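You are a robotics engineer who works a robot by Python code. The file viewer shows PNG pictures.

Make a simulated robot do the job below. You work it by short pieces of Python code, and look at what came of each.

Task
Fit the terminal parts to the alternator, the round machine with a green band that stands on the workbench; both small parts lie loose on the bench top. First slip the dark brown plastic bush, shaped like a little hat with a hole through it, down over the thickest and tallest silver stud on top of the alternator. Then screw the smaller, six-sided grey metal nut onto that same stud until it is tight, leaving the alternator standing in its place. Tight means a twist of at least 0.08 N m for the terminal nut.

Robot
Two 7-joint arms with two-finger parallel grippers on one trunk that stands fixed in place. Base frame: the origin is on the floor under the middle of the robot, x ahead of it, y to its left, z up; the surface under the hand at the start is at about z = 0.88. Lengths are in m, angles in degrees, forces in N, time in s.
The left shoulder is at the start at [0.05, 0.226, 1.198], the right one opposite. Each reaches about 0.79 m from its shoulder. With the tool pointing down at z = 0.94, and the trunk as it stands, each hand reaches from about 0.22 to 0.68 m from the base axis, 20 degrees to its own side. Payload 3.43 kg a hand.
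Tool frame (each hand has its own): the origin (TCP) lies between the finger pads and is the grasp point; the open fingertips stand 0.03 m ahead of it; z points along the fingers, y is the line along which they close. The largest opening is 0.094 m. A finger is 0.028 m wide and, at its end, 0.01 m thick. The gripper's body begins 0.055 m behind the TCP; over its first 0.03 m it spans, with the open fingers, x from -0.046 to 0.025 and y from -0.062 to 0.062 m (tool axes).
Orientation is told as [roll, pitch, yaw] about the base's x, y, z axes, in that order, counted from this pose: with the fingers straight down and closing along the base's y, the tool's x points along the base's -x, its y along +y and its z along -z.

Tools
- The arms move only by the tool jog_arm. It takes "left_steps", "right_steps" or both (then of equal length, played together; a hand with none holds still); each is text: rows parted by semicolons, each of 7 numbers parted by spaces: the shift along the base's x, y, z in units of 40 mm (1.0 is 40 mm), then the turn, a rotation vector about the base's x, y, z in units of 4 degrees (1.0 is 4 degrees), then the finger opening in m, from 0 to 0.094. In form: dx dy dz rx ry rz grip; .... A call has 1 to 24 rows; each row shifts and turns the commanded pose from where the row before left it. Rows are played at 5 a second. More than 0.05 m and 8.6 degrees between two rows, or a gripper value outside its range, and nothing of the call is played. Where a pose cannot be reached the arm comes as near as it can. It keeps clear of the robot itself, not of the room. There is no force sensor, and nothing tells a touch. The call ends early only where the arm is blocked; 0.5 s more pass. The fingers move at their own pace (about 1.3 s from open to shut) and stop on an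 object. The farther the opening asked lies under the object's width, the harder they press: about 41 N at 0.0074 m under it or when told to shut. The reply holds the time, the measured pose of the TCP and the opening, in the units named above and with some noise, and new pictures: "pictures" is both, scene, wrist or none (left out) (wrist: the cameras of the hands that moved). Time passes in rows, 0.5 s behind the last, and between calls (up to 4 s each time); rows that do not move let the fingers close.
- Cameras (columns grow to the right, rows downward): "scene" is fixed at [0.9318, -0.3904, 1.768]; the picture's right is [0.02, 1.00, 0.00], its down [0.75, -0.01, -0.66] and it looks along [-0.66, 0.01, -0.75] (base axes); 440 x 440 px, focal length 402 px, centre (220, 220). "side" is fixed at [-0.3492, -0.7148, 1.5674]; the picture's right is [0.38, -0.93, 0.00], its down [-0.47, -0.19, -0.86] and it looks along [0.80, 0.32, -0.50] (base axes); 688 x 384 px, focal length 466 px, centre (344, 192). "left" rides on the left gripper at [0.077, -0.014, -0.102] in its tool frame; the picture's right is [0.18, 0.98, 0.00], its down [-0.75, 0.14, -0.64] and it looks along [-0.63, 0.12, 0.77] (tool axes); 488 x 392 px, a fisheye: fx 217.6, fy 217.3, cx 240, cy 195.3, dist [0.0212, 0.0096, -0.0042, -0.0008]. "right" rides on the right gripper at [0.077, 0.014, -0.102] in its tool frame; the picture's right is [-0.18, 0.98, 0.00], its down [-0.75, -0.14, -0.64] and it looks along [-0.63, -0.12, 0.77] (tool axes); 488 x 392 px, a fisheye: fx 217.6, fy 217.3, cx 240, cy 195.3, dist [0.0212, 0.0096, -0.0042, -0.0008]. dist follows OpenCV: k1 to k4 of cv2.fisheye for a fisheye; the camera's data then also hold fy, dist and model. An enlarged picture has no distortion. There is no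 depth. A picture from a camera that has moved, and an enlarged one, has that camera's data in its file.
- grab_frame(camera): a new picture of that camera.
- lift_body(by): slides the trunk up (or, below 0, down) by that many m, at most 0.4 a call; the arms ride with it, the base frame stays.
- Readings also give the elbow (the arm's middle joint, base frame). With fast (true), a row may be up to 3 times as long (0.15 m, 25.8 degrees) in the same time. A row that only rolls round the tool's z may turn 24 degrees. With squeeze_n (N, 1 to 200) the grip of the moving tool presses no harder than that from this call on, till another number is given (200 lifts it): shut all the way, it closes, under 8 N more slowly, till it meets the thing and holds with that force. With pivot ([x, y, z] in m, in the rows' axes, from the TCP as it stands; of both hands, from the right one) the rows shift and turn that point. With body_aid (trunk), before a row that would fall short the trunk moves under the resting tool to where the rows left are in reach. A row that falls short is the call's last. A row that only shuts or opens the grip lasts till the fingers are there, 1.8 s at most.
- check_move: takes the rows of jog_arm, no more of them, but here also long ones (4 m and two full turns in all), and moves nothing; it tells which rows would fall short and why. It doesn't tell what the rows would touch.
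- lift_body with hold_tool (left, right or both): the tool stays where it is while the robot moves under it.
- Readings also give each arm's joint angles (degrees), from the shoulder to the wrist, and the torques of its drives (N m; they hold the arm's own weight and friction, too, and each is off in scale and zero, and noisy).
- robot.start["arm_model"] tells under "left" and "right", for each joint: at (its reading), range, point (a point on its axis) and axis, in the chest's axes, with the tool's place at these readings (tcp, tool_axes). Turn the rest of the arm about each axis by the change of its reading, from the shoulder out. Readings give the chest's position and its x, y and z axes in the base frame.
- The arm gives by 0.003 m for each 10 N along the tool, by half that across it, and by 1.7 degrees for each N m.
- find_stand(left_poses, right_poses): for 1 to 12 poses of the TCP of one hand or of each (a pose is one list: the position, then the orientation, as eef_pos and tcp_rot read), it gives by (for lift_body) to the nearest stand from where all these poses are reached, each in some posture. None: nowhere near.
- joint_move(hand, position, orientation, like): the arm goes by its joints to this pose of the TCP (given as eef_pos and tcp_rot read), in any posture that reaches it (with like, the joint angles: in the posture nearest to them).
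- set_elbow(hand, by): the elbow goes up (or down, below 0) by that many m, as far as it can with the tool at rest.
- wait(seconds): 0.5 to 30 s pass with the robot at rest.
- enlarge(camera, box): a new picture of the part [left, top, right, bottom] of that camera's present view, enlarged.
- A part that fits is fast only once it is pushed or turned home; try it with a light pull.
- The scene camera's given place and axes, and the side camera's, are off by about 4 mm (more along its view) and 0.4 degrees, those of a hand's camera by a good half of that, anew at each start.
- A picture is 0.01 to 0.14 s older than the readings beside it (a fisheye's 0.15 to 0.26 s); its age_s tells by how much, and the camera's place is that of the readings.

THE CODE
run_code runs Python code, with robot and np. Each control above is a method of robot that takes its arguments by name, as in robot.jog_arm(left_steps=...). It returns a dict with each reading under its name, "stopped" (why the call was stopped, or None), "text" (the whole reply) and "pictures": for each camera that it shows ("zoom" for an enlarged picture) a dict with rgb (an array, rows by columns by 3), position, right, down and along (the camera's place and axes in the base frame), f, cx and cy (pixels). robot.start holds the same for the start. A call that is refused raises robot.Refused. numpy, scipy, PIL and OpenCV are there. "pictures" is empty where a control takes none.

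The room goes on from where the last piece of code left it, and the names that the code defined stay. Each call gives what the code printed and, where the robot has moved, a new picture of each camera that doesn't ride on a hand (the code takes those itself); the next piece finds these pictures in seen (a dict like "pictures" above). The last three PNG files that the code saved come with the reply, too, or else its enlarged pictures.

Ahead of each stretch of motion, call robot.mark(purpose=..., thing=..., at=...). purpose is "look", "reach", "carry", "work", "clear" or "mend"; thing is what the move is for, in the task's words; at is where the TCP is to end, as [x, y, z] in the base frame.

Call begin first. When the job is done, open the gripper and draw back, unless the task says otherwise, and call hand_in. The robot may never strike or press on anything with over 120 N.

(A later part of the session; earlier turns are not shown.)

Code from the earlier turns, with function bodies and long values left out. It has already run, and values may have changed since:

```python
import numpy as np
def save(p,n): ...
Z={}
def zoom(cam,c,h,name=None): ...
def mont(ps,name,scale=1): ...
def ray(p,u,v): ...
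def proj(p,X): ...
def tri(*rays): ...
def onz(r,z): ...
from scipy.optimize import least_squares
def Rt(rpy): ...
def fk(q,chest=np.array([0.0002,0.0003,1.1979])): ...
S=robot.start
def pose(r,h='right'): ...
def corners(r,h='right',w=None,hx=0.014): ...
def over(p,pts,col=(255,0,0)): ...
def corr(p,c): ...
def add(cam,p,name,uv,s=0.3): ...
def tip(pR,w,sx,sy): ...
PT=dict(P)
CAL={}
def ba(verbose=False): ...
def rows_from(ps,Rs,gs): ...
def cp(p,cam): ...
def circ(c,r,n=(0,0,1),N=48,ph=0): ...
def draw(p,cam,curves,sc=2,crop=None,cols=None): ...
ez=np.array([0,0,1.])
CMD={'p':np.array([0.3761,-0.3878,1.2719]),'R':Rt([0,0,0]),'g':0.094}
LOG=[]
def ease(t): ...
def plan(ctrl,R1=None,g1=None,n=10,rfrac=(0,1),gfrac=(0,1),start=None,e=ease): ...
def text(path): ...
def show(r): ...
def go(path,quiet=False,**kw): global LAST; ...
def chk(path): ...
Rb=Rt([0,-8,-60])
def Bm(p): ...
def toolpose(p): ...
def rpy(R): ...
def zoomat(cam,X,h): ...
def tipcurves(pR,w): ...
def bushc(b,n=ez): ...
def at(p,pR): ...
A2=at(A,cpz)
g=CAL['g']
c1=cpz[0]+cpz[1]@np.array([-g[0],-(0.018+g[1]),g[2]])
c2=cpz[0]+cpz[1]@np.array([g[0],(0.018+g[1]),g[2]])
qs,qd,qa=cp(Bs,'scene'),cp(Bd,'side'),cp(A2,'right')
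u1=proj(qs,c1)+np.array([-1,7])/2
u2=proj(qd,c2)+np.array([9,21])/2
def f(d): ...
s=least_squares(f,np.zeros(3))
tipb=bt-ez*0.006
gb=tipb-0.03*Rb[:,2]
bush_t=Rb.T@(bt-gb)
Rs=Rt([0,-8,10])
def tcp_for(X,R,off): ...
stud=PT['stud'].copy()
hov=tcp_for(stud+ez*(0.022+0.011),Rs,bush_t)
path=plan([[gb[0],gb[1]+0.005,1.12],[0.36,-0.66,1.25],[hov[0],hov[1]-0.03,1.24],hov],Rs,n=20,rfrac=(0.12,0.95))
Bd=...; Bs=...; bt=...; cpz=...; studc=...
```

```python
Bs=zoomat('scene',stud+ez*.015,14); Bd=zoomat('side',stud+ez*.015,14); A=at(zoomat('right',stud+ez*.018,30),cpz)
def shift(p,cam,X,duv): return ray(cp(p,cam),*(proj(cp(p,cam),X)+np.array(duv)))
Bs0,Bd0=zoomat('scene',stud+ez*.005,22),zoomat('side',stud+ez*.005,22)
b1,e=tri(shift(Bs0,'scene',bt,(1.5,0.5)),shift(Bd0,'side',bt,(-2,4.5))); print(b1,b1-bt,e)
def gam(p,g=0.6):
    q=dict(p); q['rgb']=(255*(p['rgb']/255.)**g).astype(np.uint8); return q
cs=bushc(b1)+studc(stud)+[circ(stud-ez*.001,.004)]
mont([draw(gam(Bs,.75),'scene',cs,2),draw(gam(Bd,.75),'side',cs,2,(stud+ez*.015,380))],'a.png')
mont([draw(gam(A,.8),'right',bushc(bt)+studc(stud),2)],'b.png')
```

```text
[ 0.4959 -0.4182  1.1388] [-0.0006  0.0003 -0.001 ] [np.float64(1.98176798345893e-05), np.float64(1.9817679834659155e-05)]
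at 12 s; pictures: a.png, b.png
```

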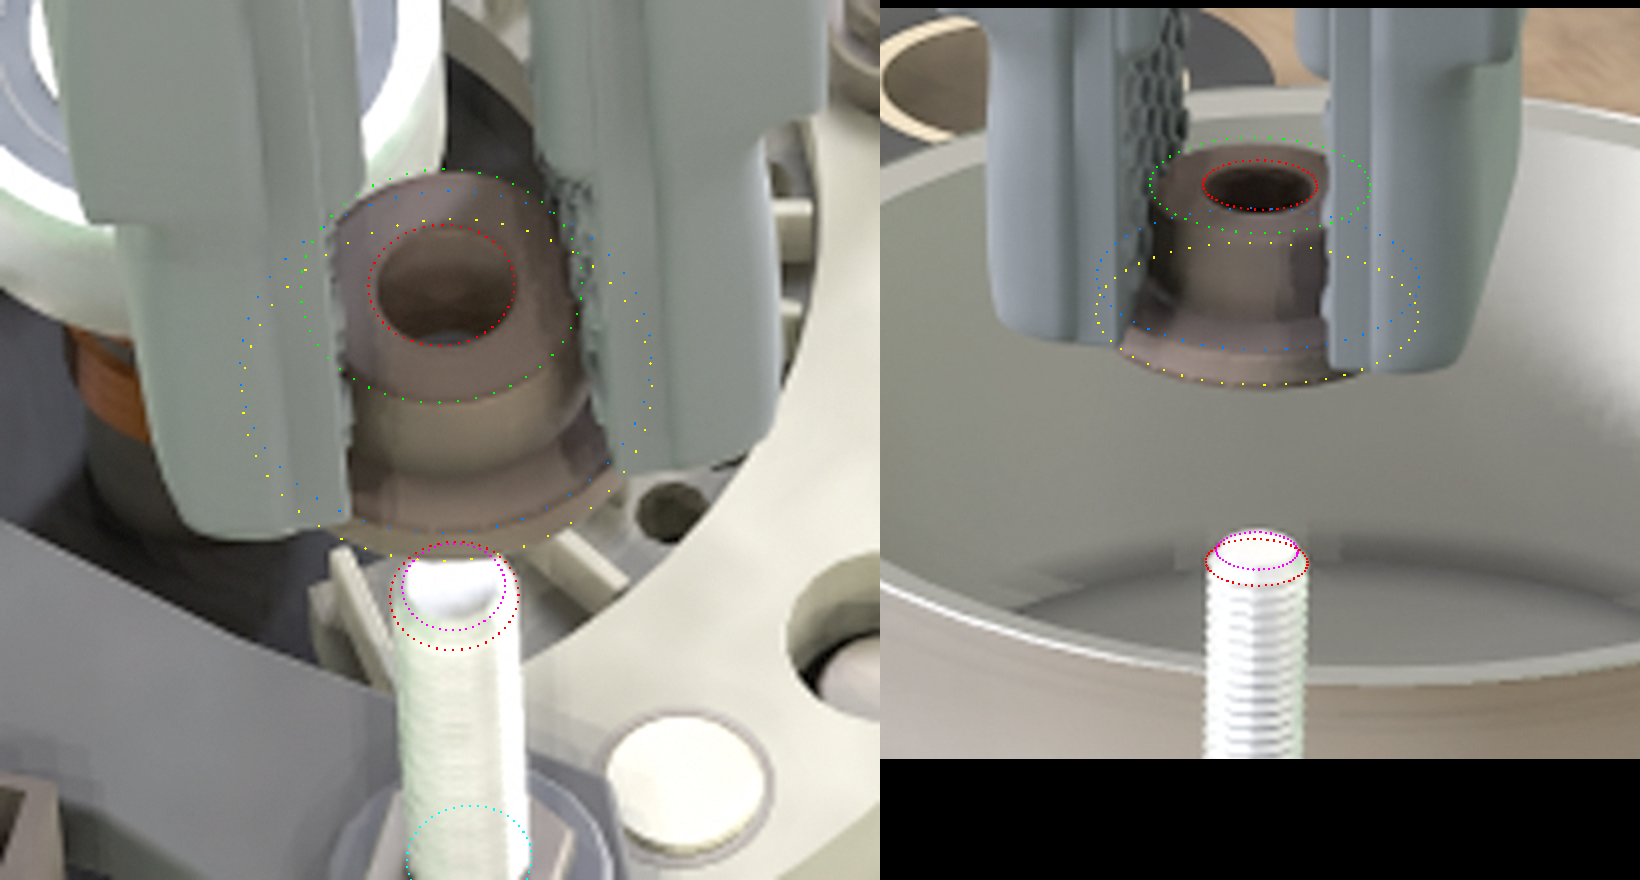

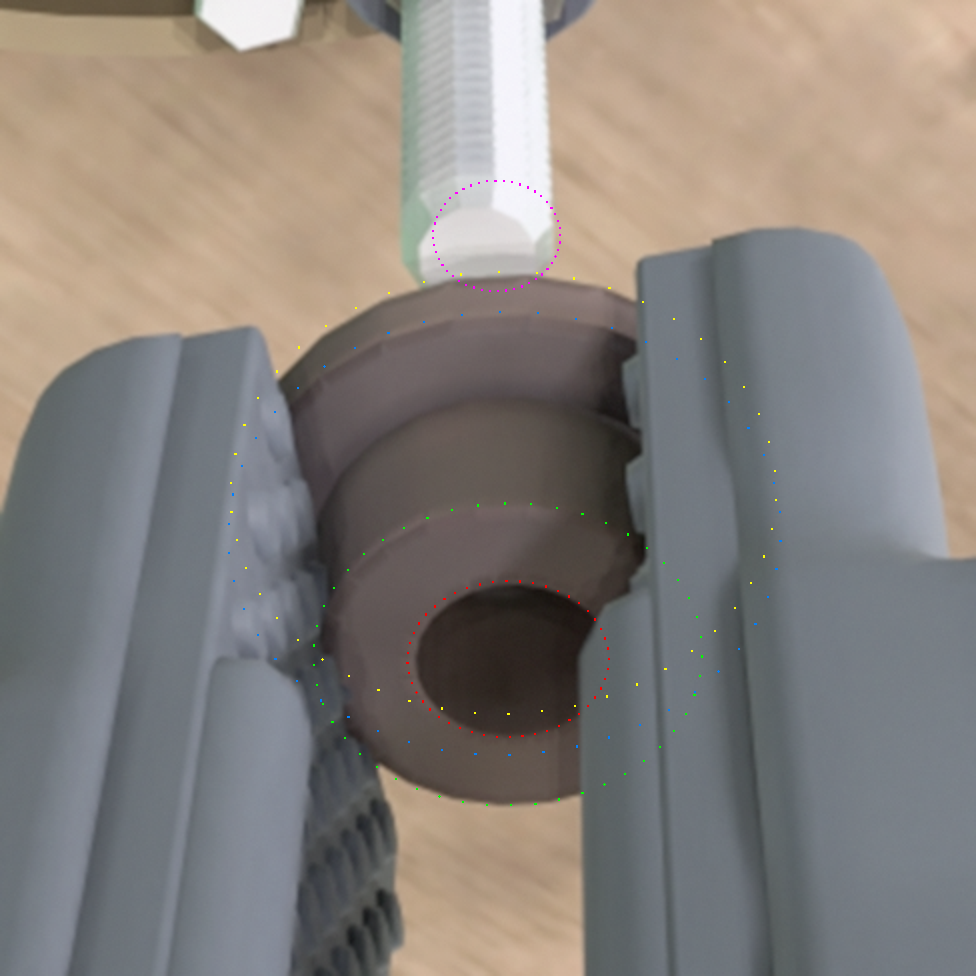

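```python
d=np.array([0.00065,-0.00055,-0.019])
r=go(plan([CMD['p']+d],n=4))
cpz=(CMD['p'].copy(),CMD['R'].copy()); b2=b1+d+np.array([0,0.0001,-0.0002])
Bs=zoomat('scene',stud,14); Bd=zoomat('side',stud,14); A=at(zoomat('right',stud,32),cpz)
cs=bushc(b2)+studc(stud)
mont([draw(gam(Bs,.75),'scene',cs,2),draw(gam(Bd,.75),'side',cs,2,(stud,380))],'a.png')
mont([draw(gam(A,.8),'right',bushc(cpz[0]+cpz[1]@bush_t)+studc(stud+np.array([.00065,-.00055,.0012])),2)],'b.png'); print(b2-stud)
```

```text
t 12.7 stopped None pos [0.4917, -0.4201, 1.1434] rot [0.0, -8.0, 9.9] w 0.0148 
 q [-34.2, 128.0, 29.3, 81.0, 122.1, -76.8, 0.1] tq [11.18, 6.56, 5.18, -3.63, 0.1, -0.01, -0.05] chest 1.1979 | cmd [ 0.493  -0.4198  1.1445]
[ 0.0001 -0.0002  0.0128]
at 13 s; pictures: scene, side, a.png, b.png
```

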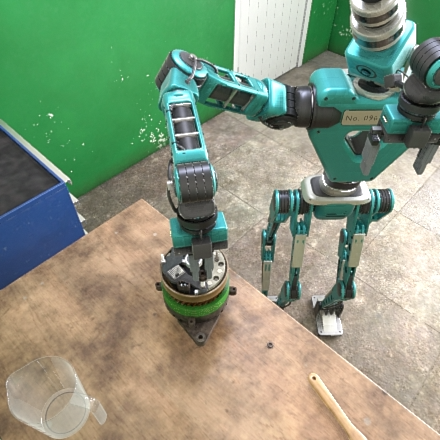

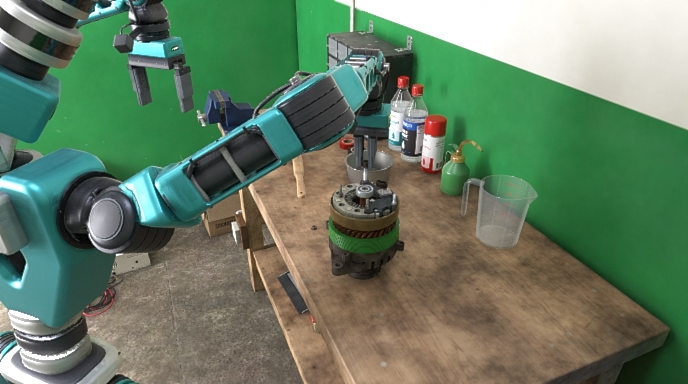

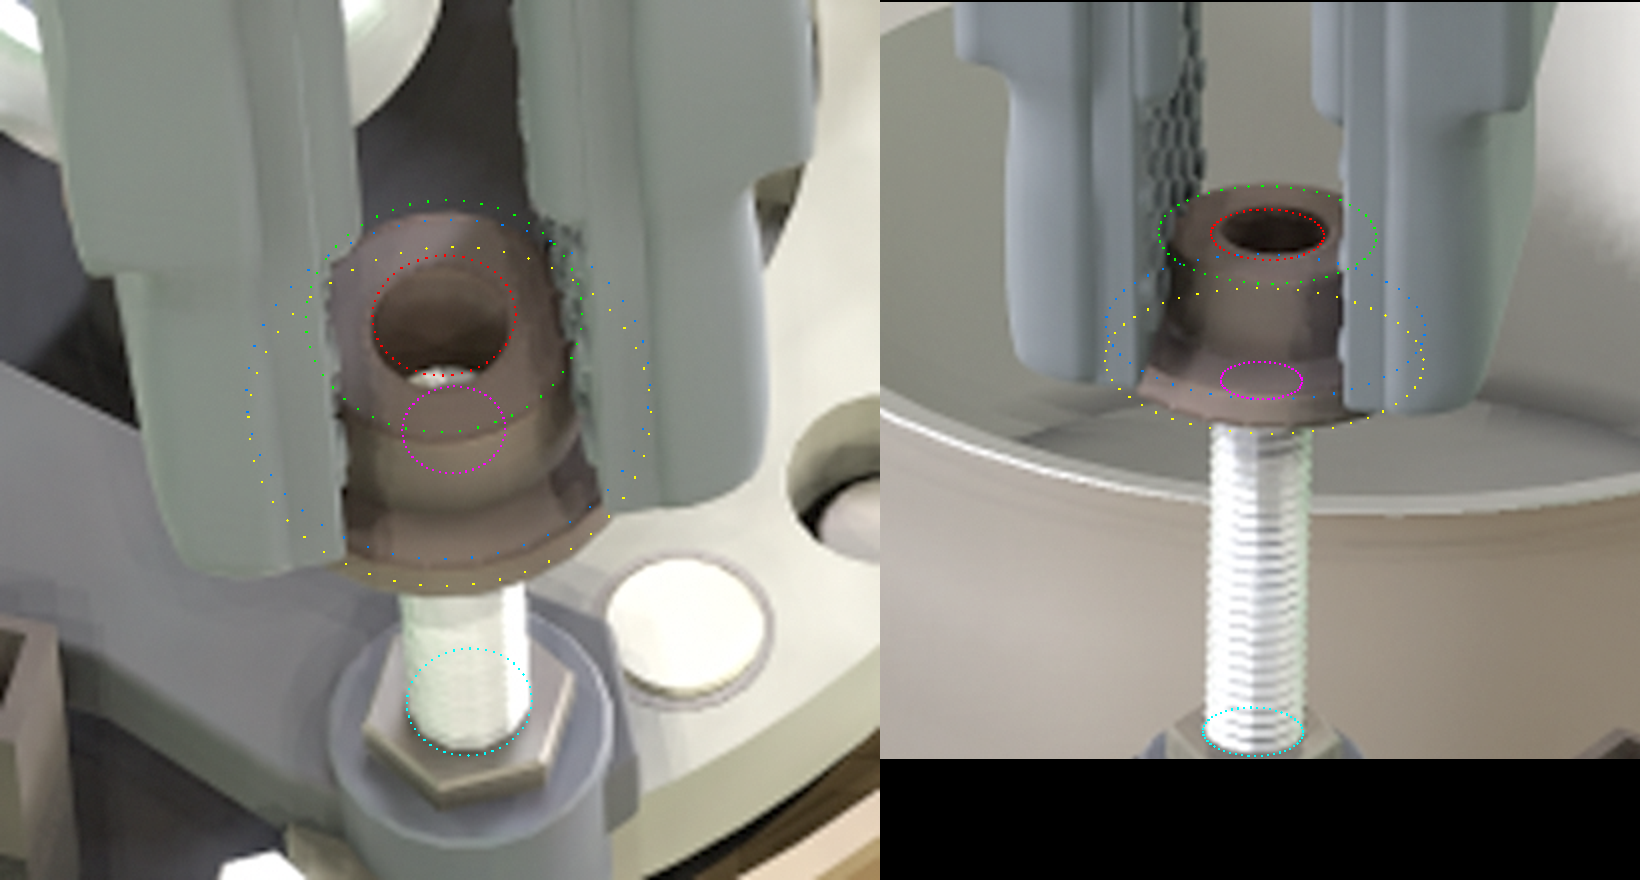

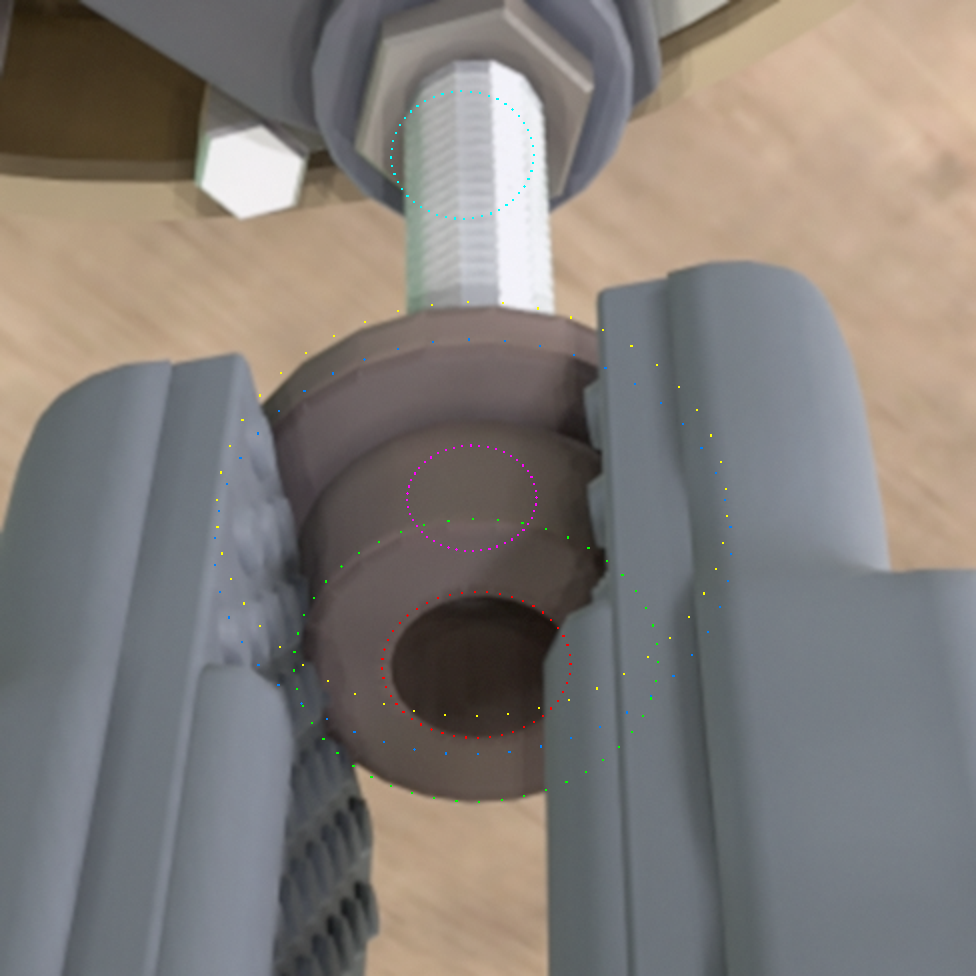

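```python
Bs=zoomat('scene',stud,14); Bd=zoomat('side',stud,14); A=at(zoomat('right',stud,32),cpz)
b3,e=tri(shift(Bs,'scene',b2,(-1,4)),shift(Bd,'side',b2,(3.5,-2))); print(b3-stud,e)
cs=bushc(b3)+studc(stud)
mont([draw(gam(Bs,.75),'scene',cs,2),draw(gam(Bd,.75),'side',cs,2,(stud,380))],'a.png')
dd=(cpz[0]+cpz[1]@bush_t)-b3; print(dd)
mont([draw(gam(A,.8),'right',bushc(cpz[0]+cpz[1]@bush_t)+studc(stud+dd),2)],'b.png')
```

```text
[ 0.0008 -0.0004  0.0129] [np.float64(0.00011029668598788836), np.float64(0.00011029668598787898)]
[-0.0001 -0.0001  0.0011]
at 13 s; pictures: a.png, b.png
```

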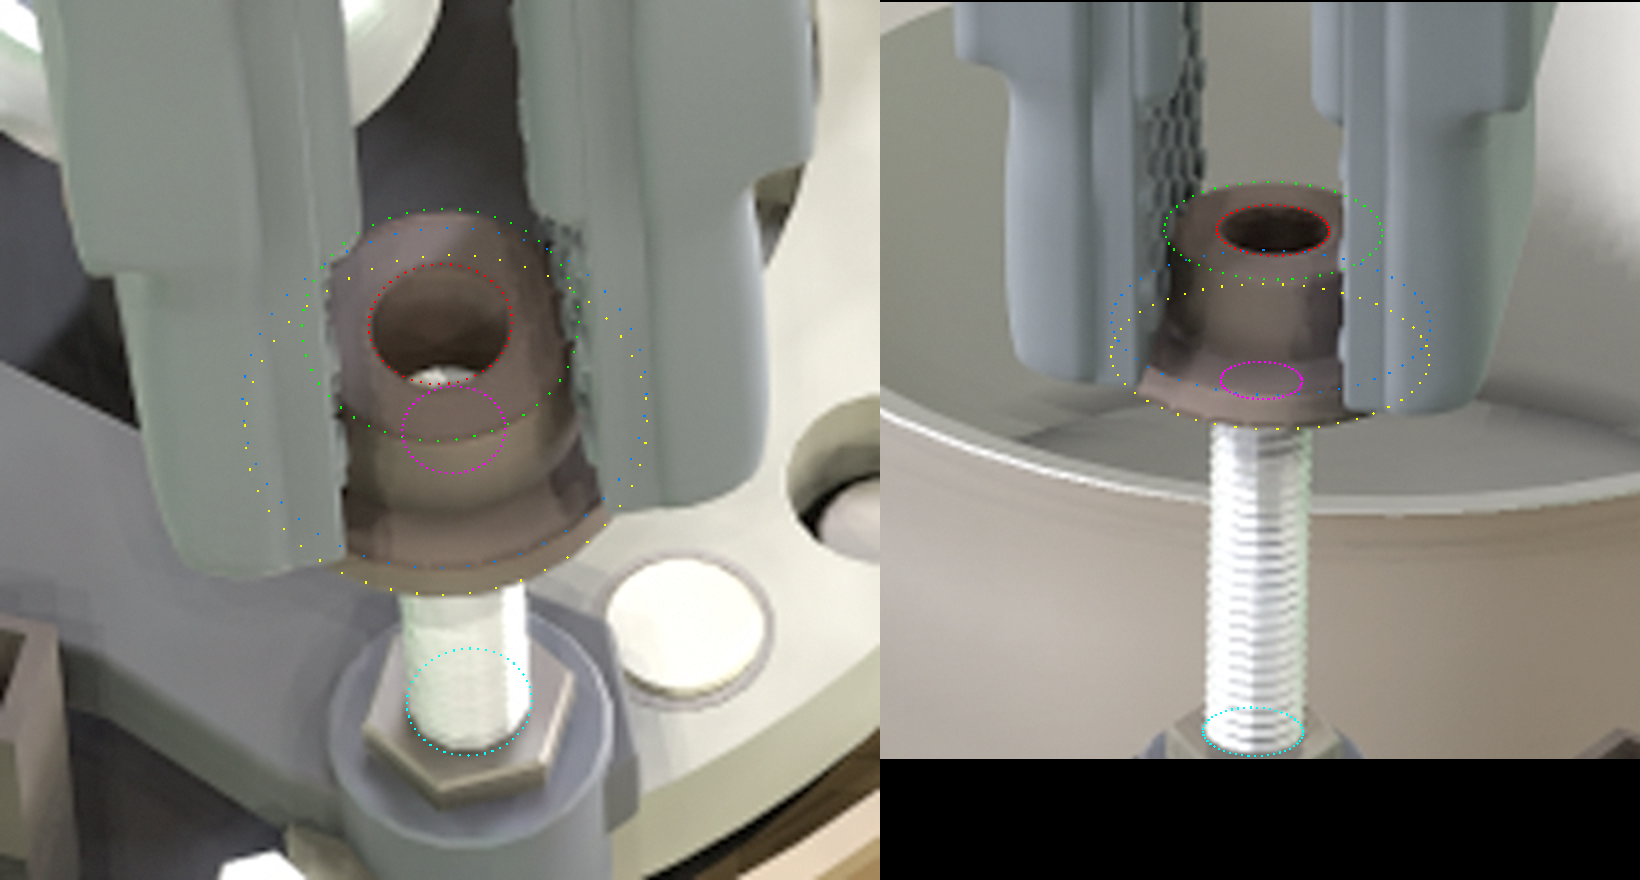

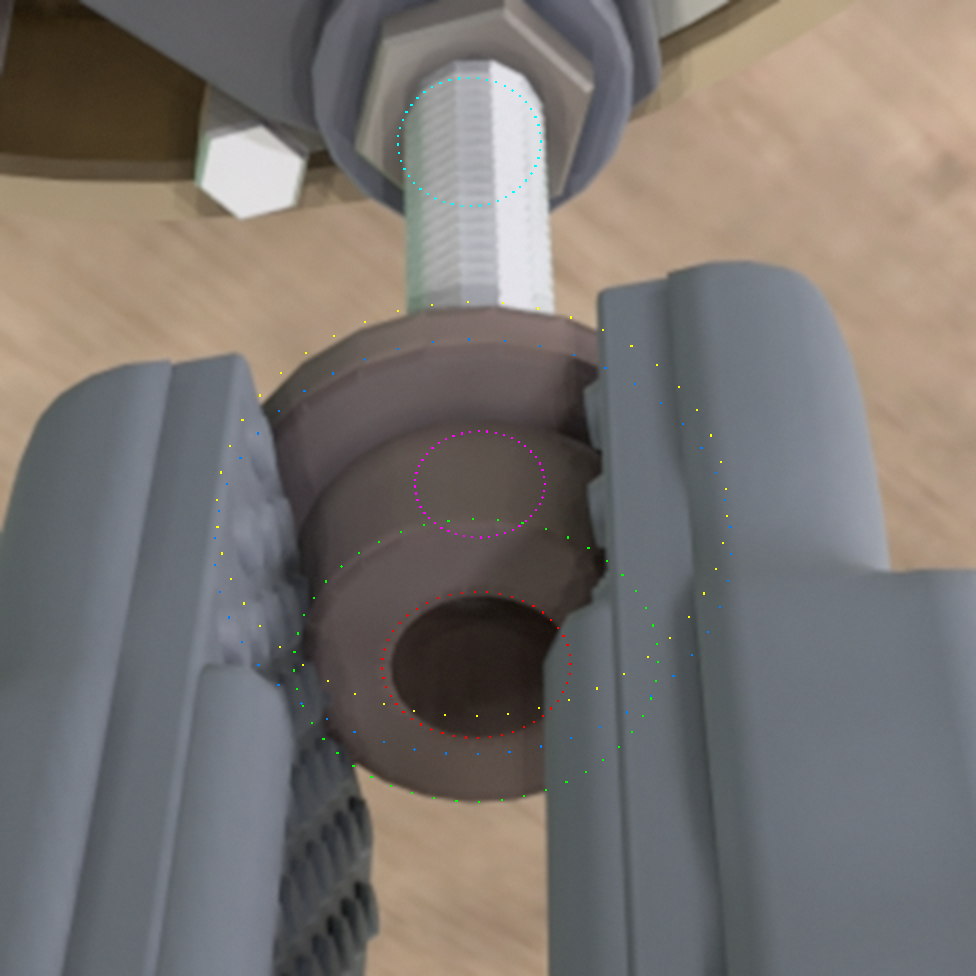

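```python
r=robot.wait(seconds=0.5); show(r)
Bs=zoomat('scene',stud,14); Bd=zoomat('side',stud,14); A=at(zoomat('right',stud,32),cpz)
cs=bushc(b3)+studc(stud)
mont([draw(gam(Bs,.75),'scene',cs,2),draw(gam(Bd,.75),'side',cs,2,(stud,380))],'a.png')
mont([draw(gam(A,.8),'right',bushc(cpz[0]+cpz[1]@bush_t)+studc(stud+dd),2)],'b.png')
```

```text
t 13.2 stopped None pos [0.4916, -0.4202, 1.1438] rot [0.0, -8.0, 9.9] w 0.0148 
 q [-34.2, 128.0, 29.3, 80.9, 122.2, -76.9, 0.0] tq [11.52, 6.86, 5.09, -3.37, 0.09, 0.02, 0.02] chest 1.1979 | cmd [ 0.493  -0.4198  1.1445]
at 13 s; pictures: scene, side, a.png, b.png
```

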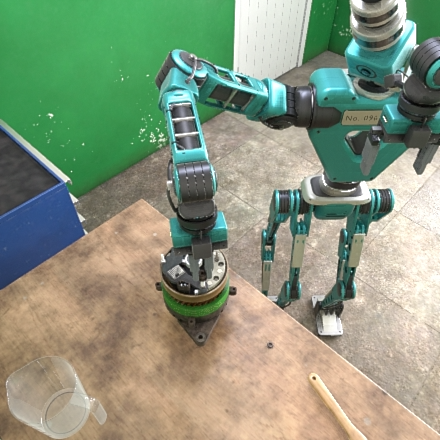

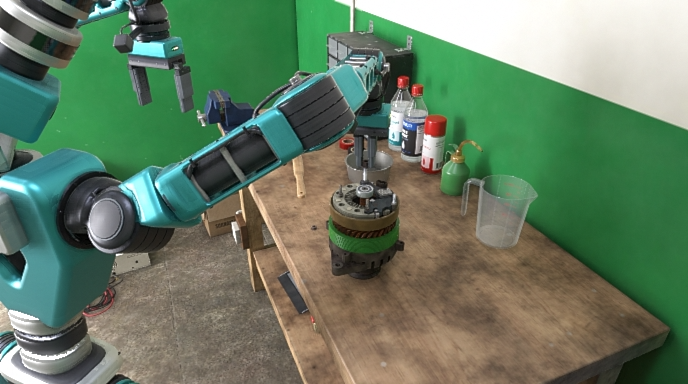

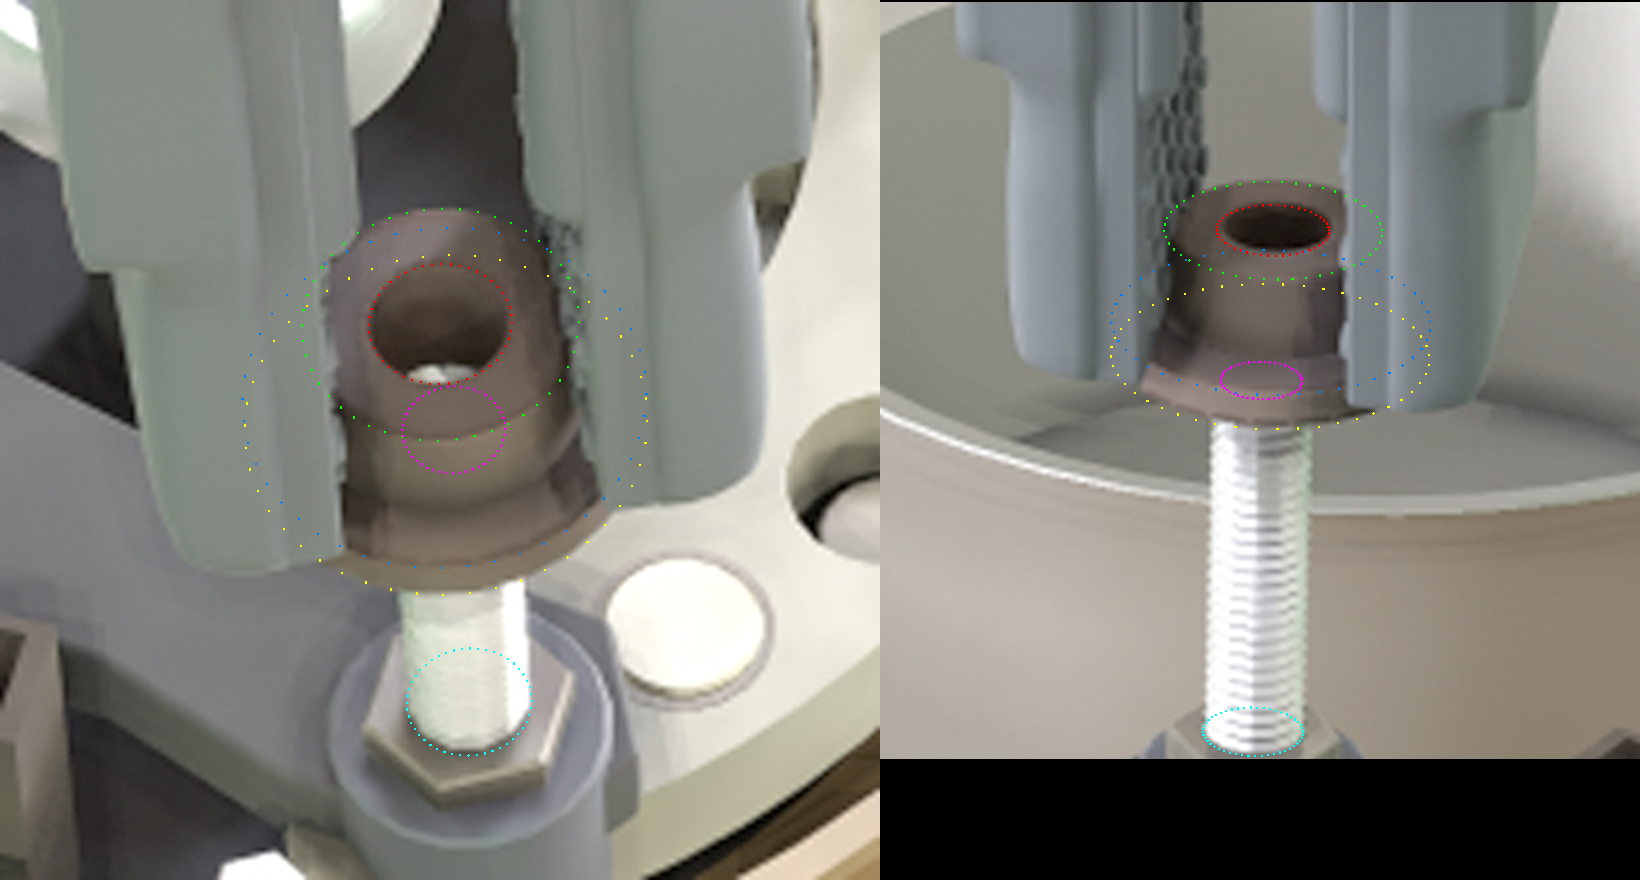

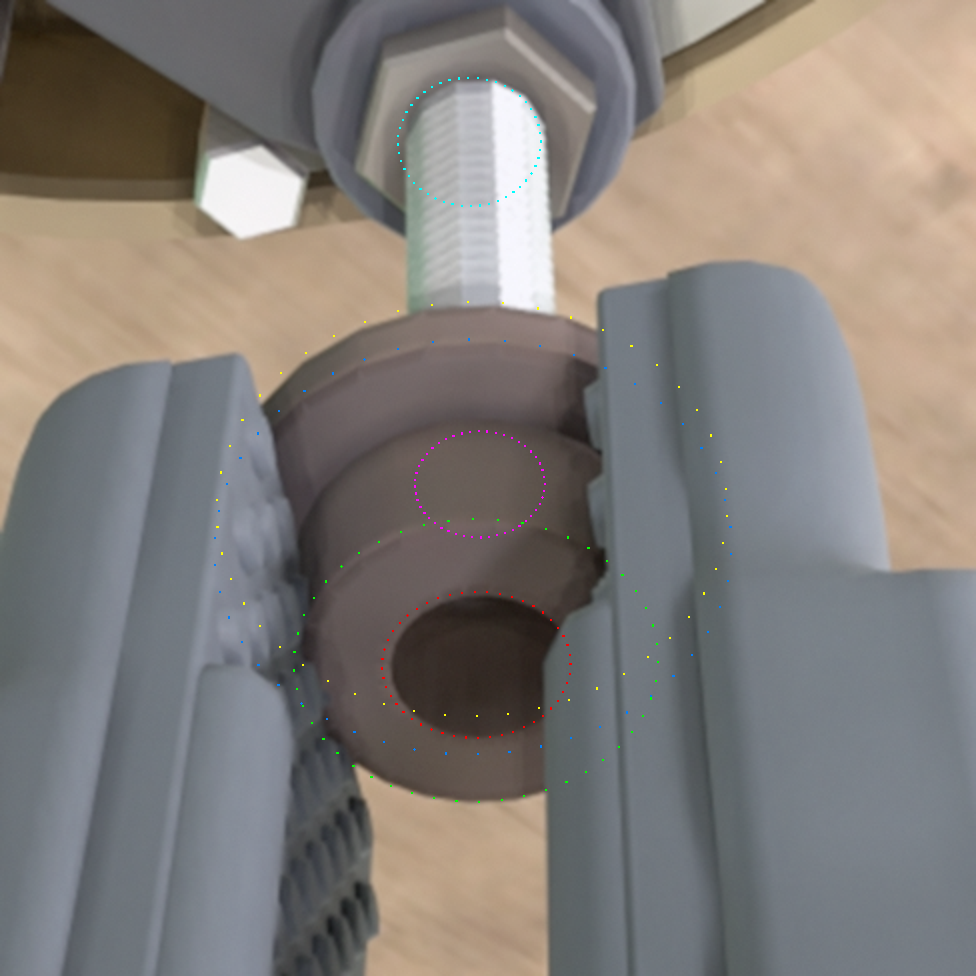

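```python
def still(path,n=1): return path+[dict(path[-1]) for _ in range(n)]
d1=np.array([-0.00075,0.00055,-0.0005])
path=plan([CMD['p']+d1],n=1)
path+=plan([path[-1]['p']-ez*0.008],n=5,start=path[-1],e=lambda t:t**1.3)
r=go(still(path))
cpz=(CMD['p'].copy(),CMD['R'].copy()); b4=np.r_[stud[:2],b3[2]-0.0084]
Bs=zoomat('scene',stud,14); Bd=zoomat('side',stud,14); A=at(zoomat('right',stud-ez*.005,32),cpz)
cs=bushc(b4)+studc(stud)
mont([draw(gam(Bs,.75),'scene',cs,2),draw(gam(Bd,.75),'side',cs,2,(stud,380))],'a.png')
mont([draw(gam(A,.8),'right',bushc(cpz[0]+cpz[1]@bush_t)+studc(stud+dd),2)],'b.png')
```

```text
t 14.7 stopped None pos [0.4911, -0.4207, 1.1362] rot [0.0, -8.0, 9.9] w 0.0148 
 q [-34.5, 127.5, 28.9, 82.0, 121.6, -75.8, 0.5] tq [11.05, 6.31, 5.02, -3.24, 0.03, 0.09, 0.04] chest 1.1979 | cmd [ 0.4923 -0.4192  1.136 ]
at 15 s; pictures: scene, side, a.png, b.png
```

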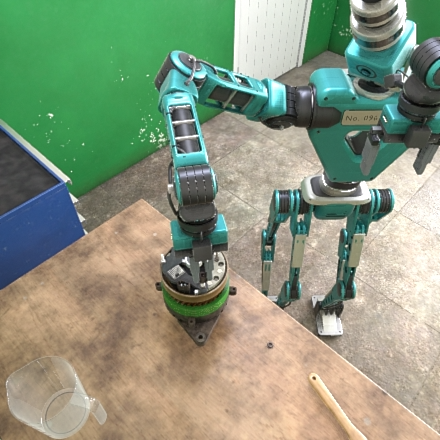

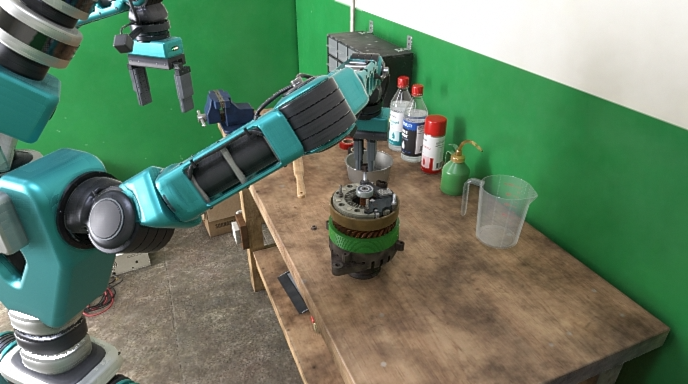

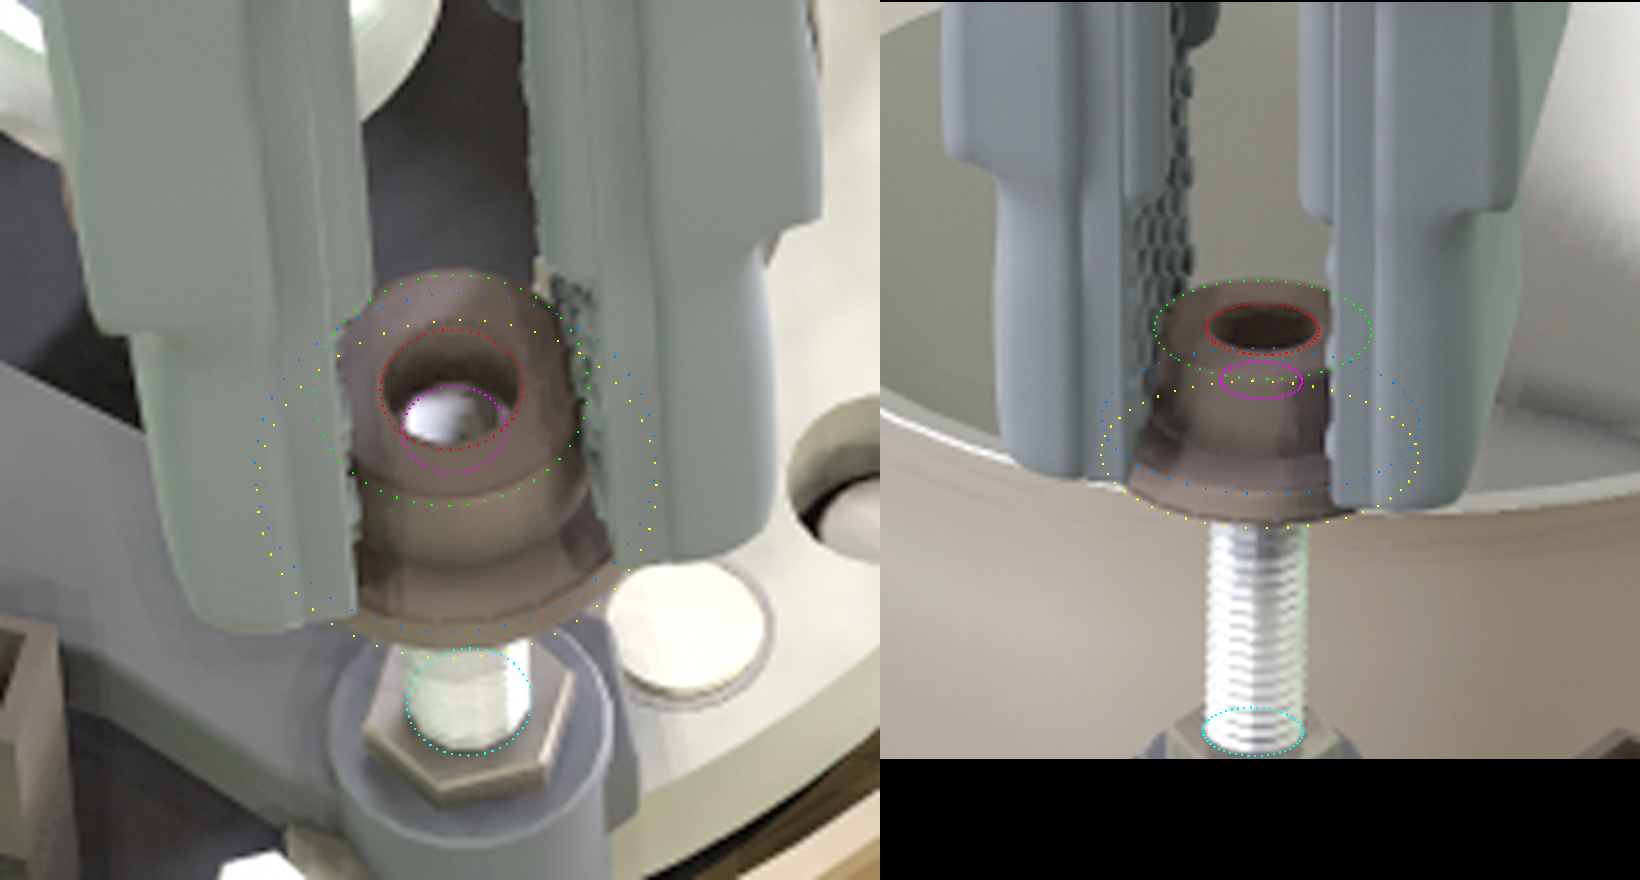

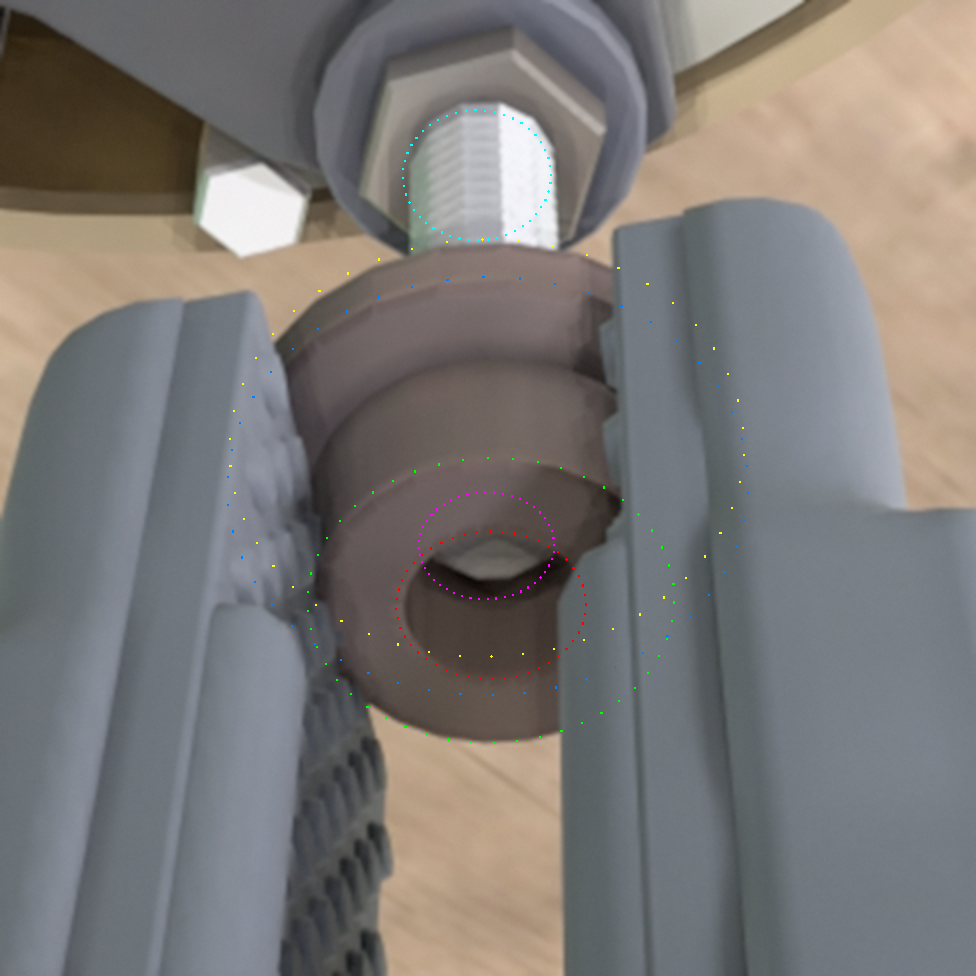

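```python
r=go(still(plan([CMD['p']+np.array([0.0001,0,-0.0254])],n=8)))
cpz=(CMD['p'].copy(),CMD['R'].copy()); b5=np.r_[stud[:2],stud[2]-0.0315+0.011]
Bs=zoomat('scene',b5,16); Bd=zoomat('side',b5,16); A=at(zoomat('right',b5,40),cpz)
cs=bushc(b5)+studc(stud)
mont([draw(gam(Bs,.75),'scene',cs,2),draw(gam(Bd,.75),'side',cs,2,(b5,380))],'a.png')
mont([draw(gam(A,.8),'right',bushc(cpz[0]+cpz[1]@bush_t)+studc(stud+dd),2)],'b.png')
```

```text
t 16.7 stopped None pos [0.491, -0.4187, 1.1106] rot [0.0, -8.0, 9.9] w 0.0148 
 q [-36.5, 126.5, 28.2, 83.9, 120.2, -72.4, 1.4] tq [10.96, 6.2, 5.0, -3.04, 0.0, 0.11, 0.06] chest 1.1979 | cmd [ 0.4924 -0.4192  1.1106]
at 17 s; pictures: scene, side, a.png, b.png
```

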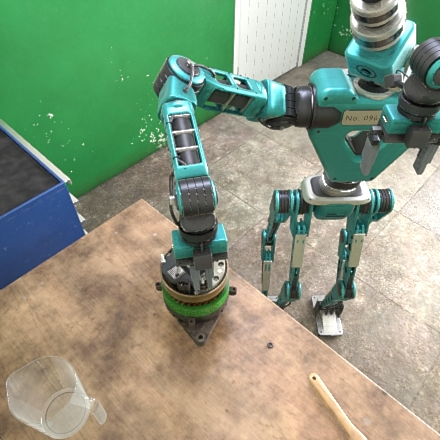

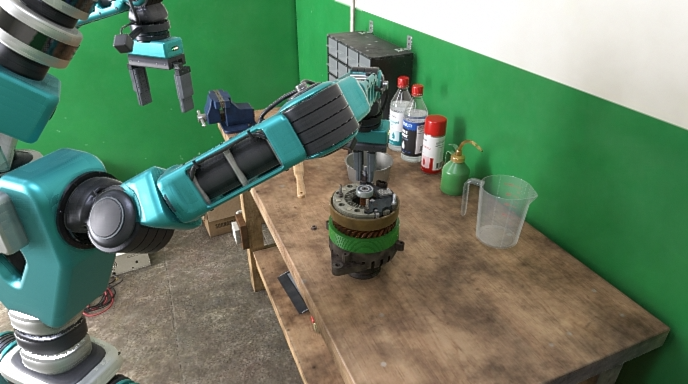

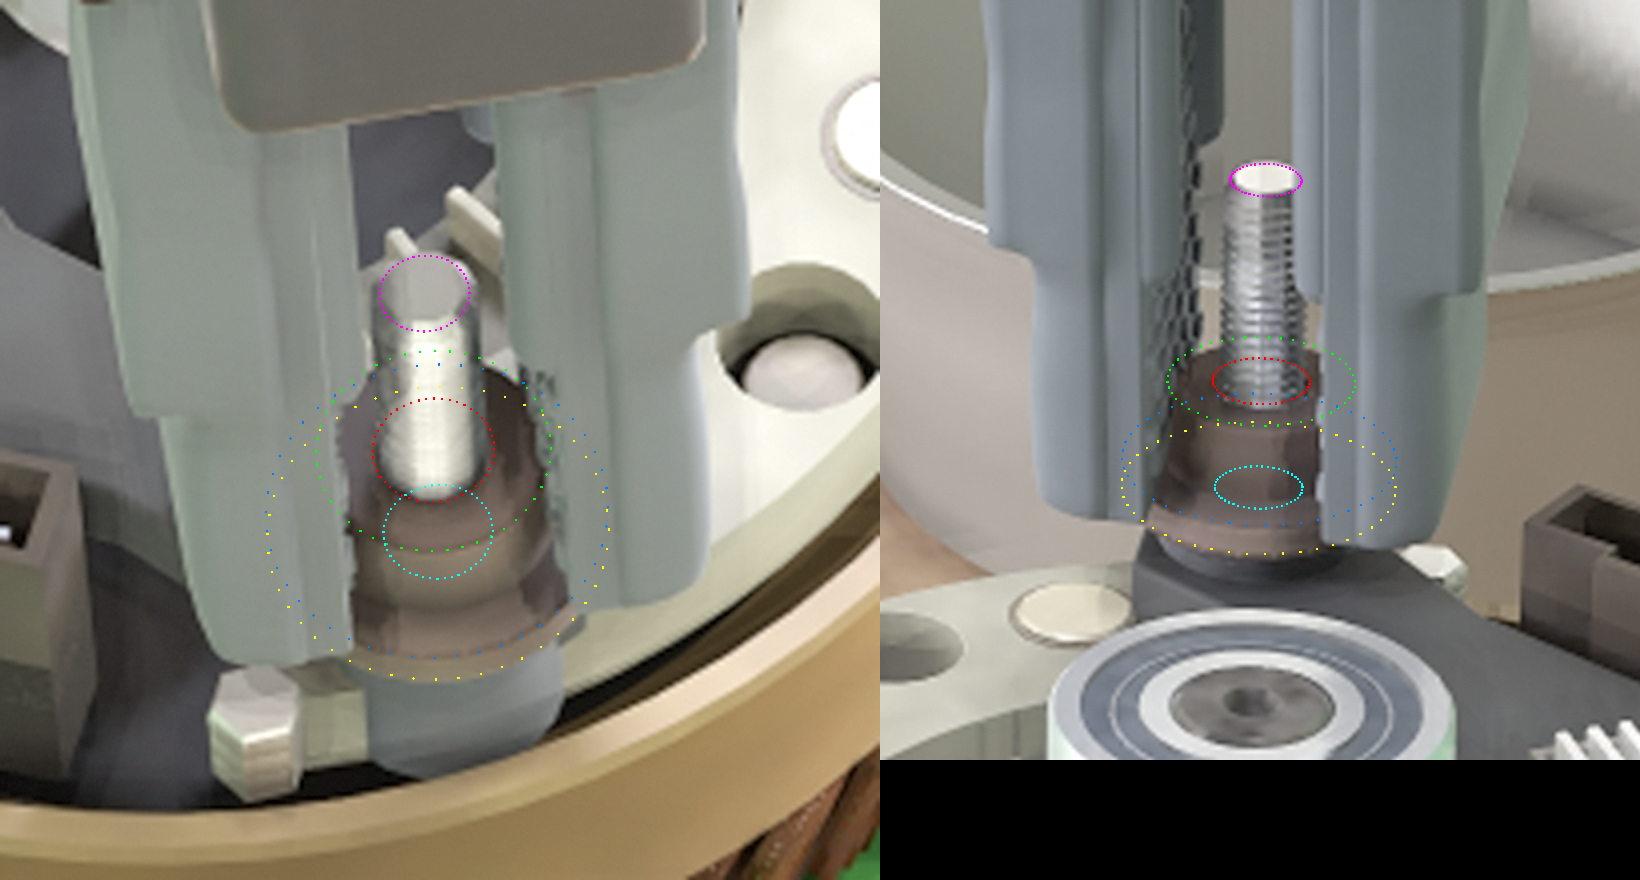

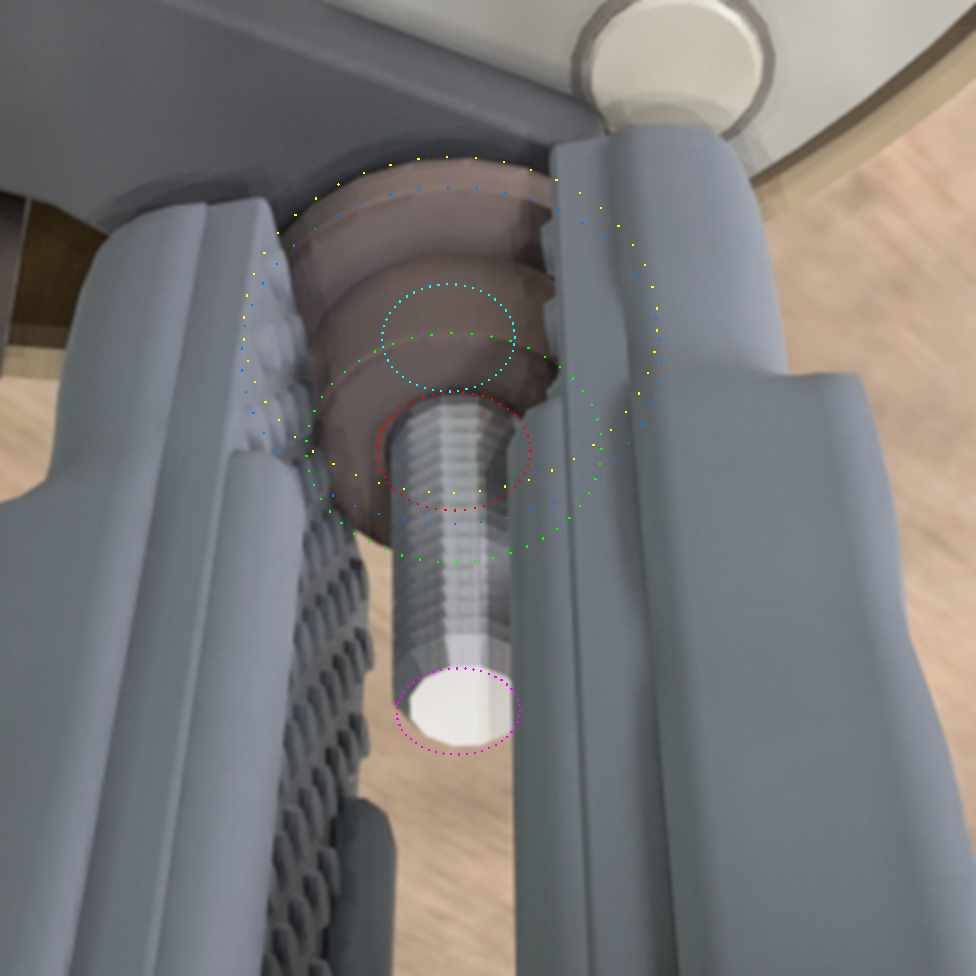

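```python
for c,r_ in LOG:
    q=r_['right_joint angles']; _,_,pts=fk(q); s,e_,w=pts[1],pts[3],pts[5]; n=(w-s)/np.linalg.norm(w-s)
    up=ez-n*n[2]; up/=np.linalg.norm(up); v=e_-s; v-=n*(v@n)
    print(c['p'],r_['right_elbow'],'swivel from up',np.degrees(np.arccos(v@up/np.linalg.norm(v))).round(1))
nut=PT['nut'].copy()
def nutc(b,ph,n=ez): return [circ(b,.0035,n),circ(b,.012/2/np.cos(np.pi/6),n,N=6,ph=ph),circ(b-n*.0054,.012/2/np.cos(np.pi/6),n,N=6,ph=ph),circ(b-n*.0065,.008,n)]
Ns=zoomat('scene',nut,10)
mont([draw(Ns,'scene',nutc(nut,15),2),draw(Z['d_nut'],'side',nutc(nut,15),6,(nut,400))],'a.png')
Rn=Rt([0,0,15]); gn=nut+ez*(0.0011-0.0047+0.03); hov=gn+ez*0.02
p1=still(plan([CMD['p']],g1=0.03,n=1))
p2=plan([CMD['p']+ez*0.075,[0.51,-0.37,1.21],[0.538,-0.25,1.20],[hov[0],hov[1],1.08],hov],Rn,0.03,n=18,start=p1[-1],rfrac=(0.2,0.8))
print(np.array([k['p'] for k in p2])); chk(p1+p2)
```

```text
[ 0.3294 -0.7411  0.9384] [0.1217, -0.5216, 1.2232] swivel from up 50.5
[ 0.3291 -0.7396  0.9148] [0.1319, -0.5166, 1.2187] swivel from up 45.1
[ 0.4924 -0.4192  1.1635] [0.1716, -0.4578, 1.3561] swivel from up 62.1
[ 0.493  -0.4198  1.1445] [0.1748, -0.4605, 1.346] swivel from up 61.5
[ 0.4923 -0.4192  1.136 ] [0.1737, -0.4621, 1.3418] swivel from up 61.4
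[ 0.4924 -0.4192  1.1106] [0.1766, -0.4618, 1.3388] swivel from up 60.6
[[ 0.4925 -0.4189  1.1194]
 [ 0.4931 -0.4172  1.1324]
 [ 0.4948 -0.412   1.1486]
 [ 0.4984 -0.4002  1.1652]
 [ 0.5042 -0.3806  1.1776]
 [ 0.5115 -0.3552  1.1813]
 [ 0.5191 -0.3283  1.1741]
 [ 0.5258 -0.3049  1.1561]
 [ 0.5307 -0.2879  1.1305]
 [ 0.534  -0.2775  1.1013]
 [ 0.5359 -0.2717  1.0714]
 [ 0.537  -0.269   1.0426]
 [ 0.5376 -0.268   1.0157]
 [ 0.5379 -0.2678  0.9916]
 [ 0.538  -0.268   0.9708]
 [ 0.538  -0.2681  0.9537]
 [ 0.5381 -0.2682  0.9406]
 [ 0.5381 -0.2683  0.9317]]
max step 0.03117233503147173 max turn 1.2087726972371704
right hand would fall short: row 18, 19, 20 (row 18: joint 1, 2 at its end (1 is at the shoulder); short by 0.018 m and 0.0 degrees; another posture of the arm reaches the last pose; with body_aid the robot looks for a place from which the rows are in reach)
at 17 s; pictures: scene, side, a.png
```

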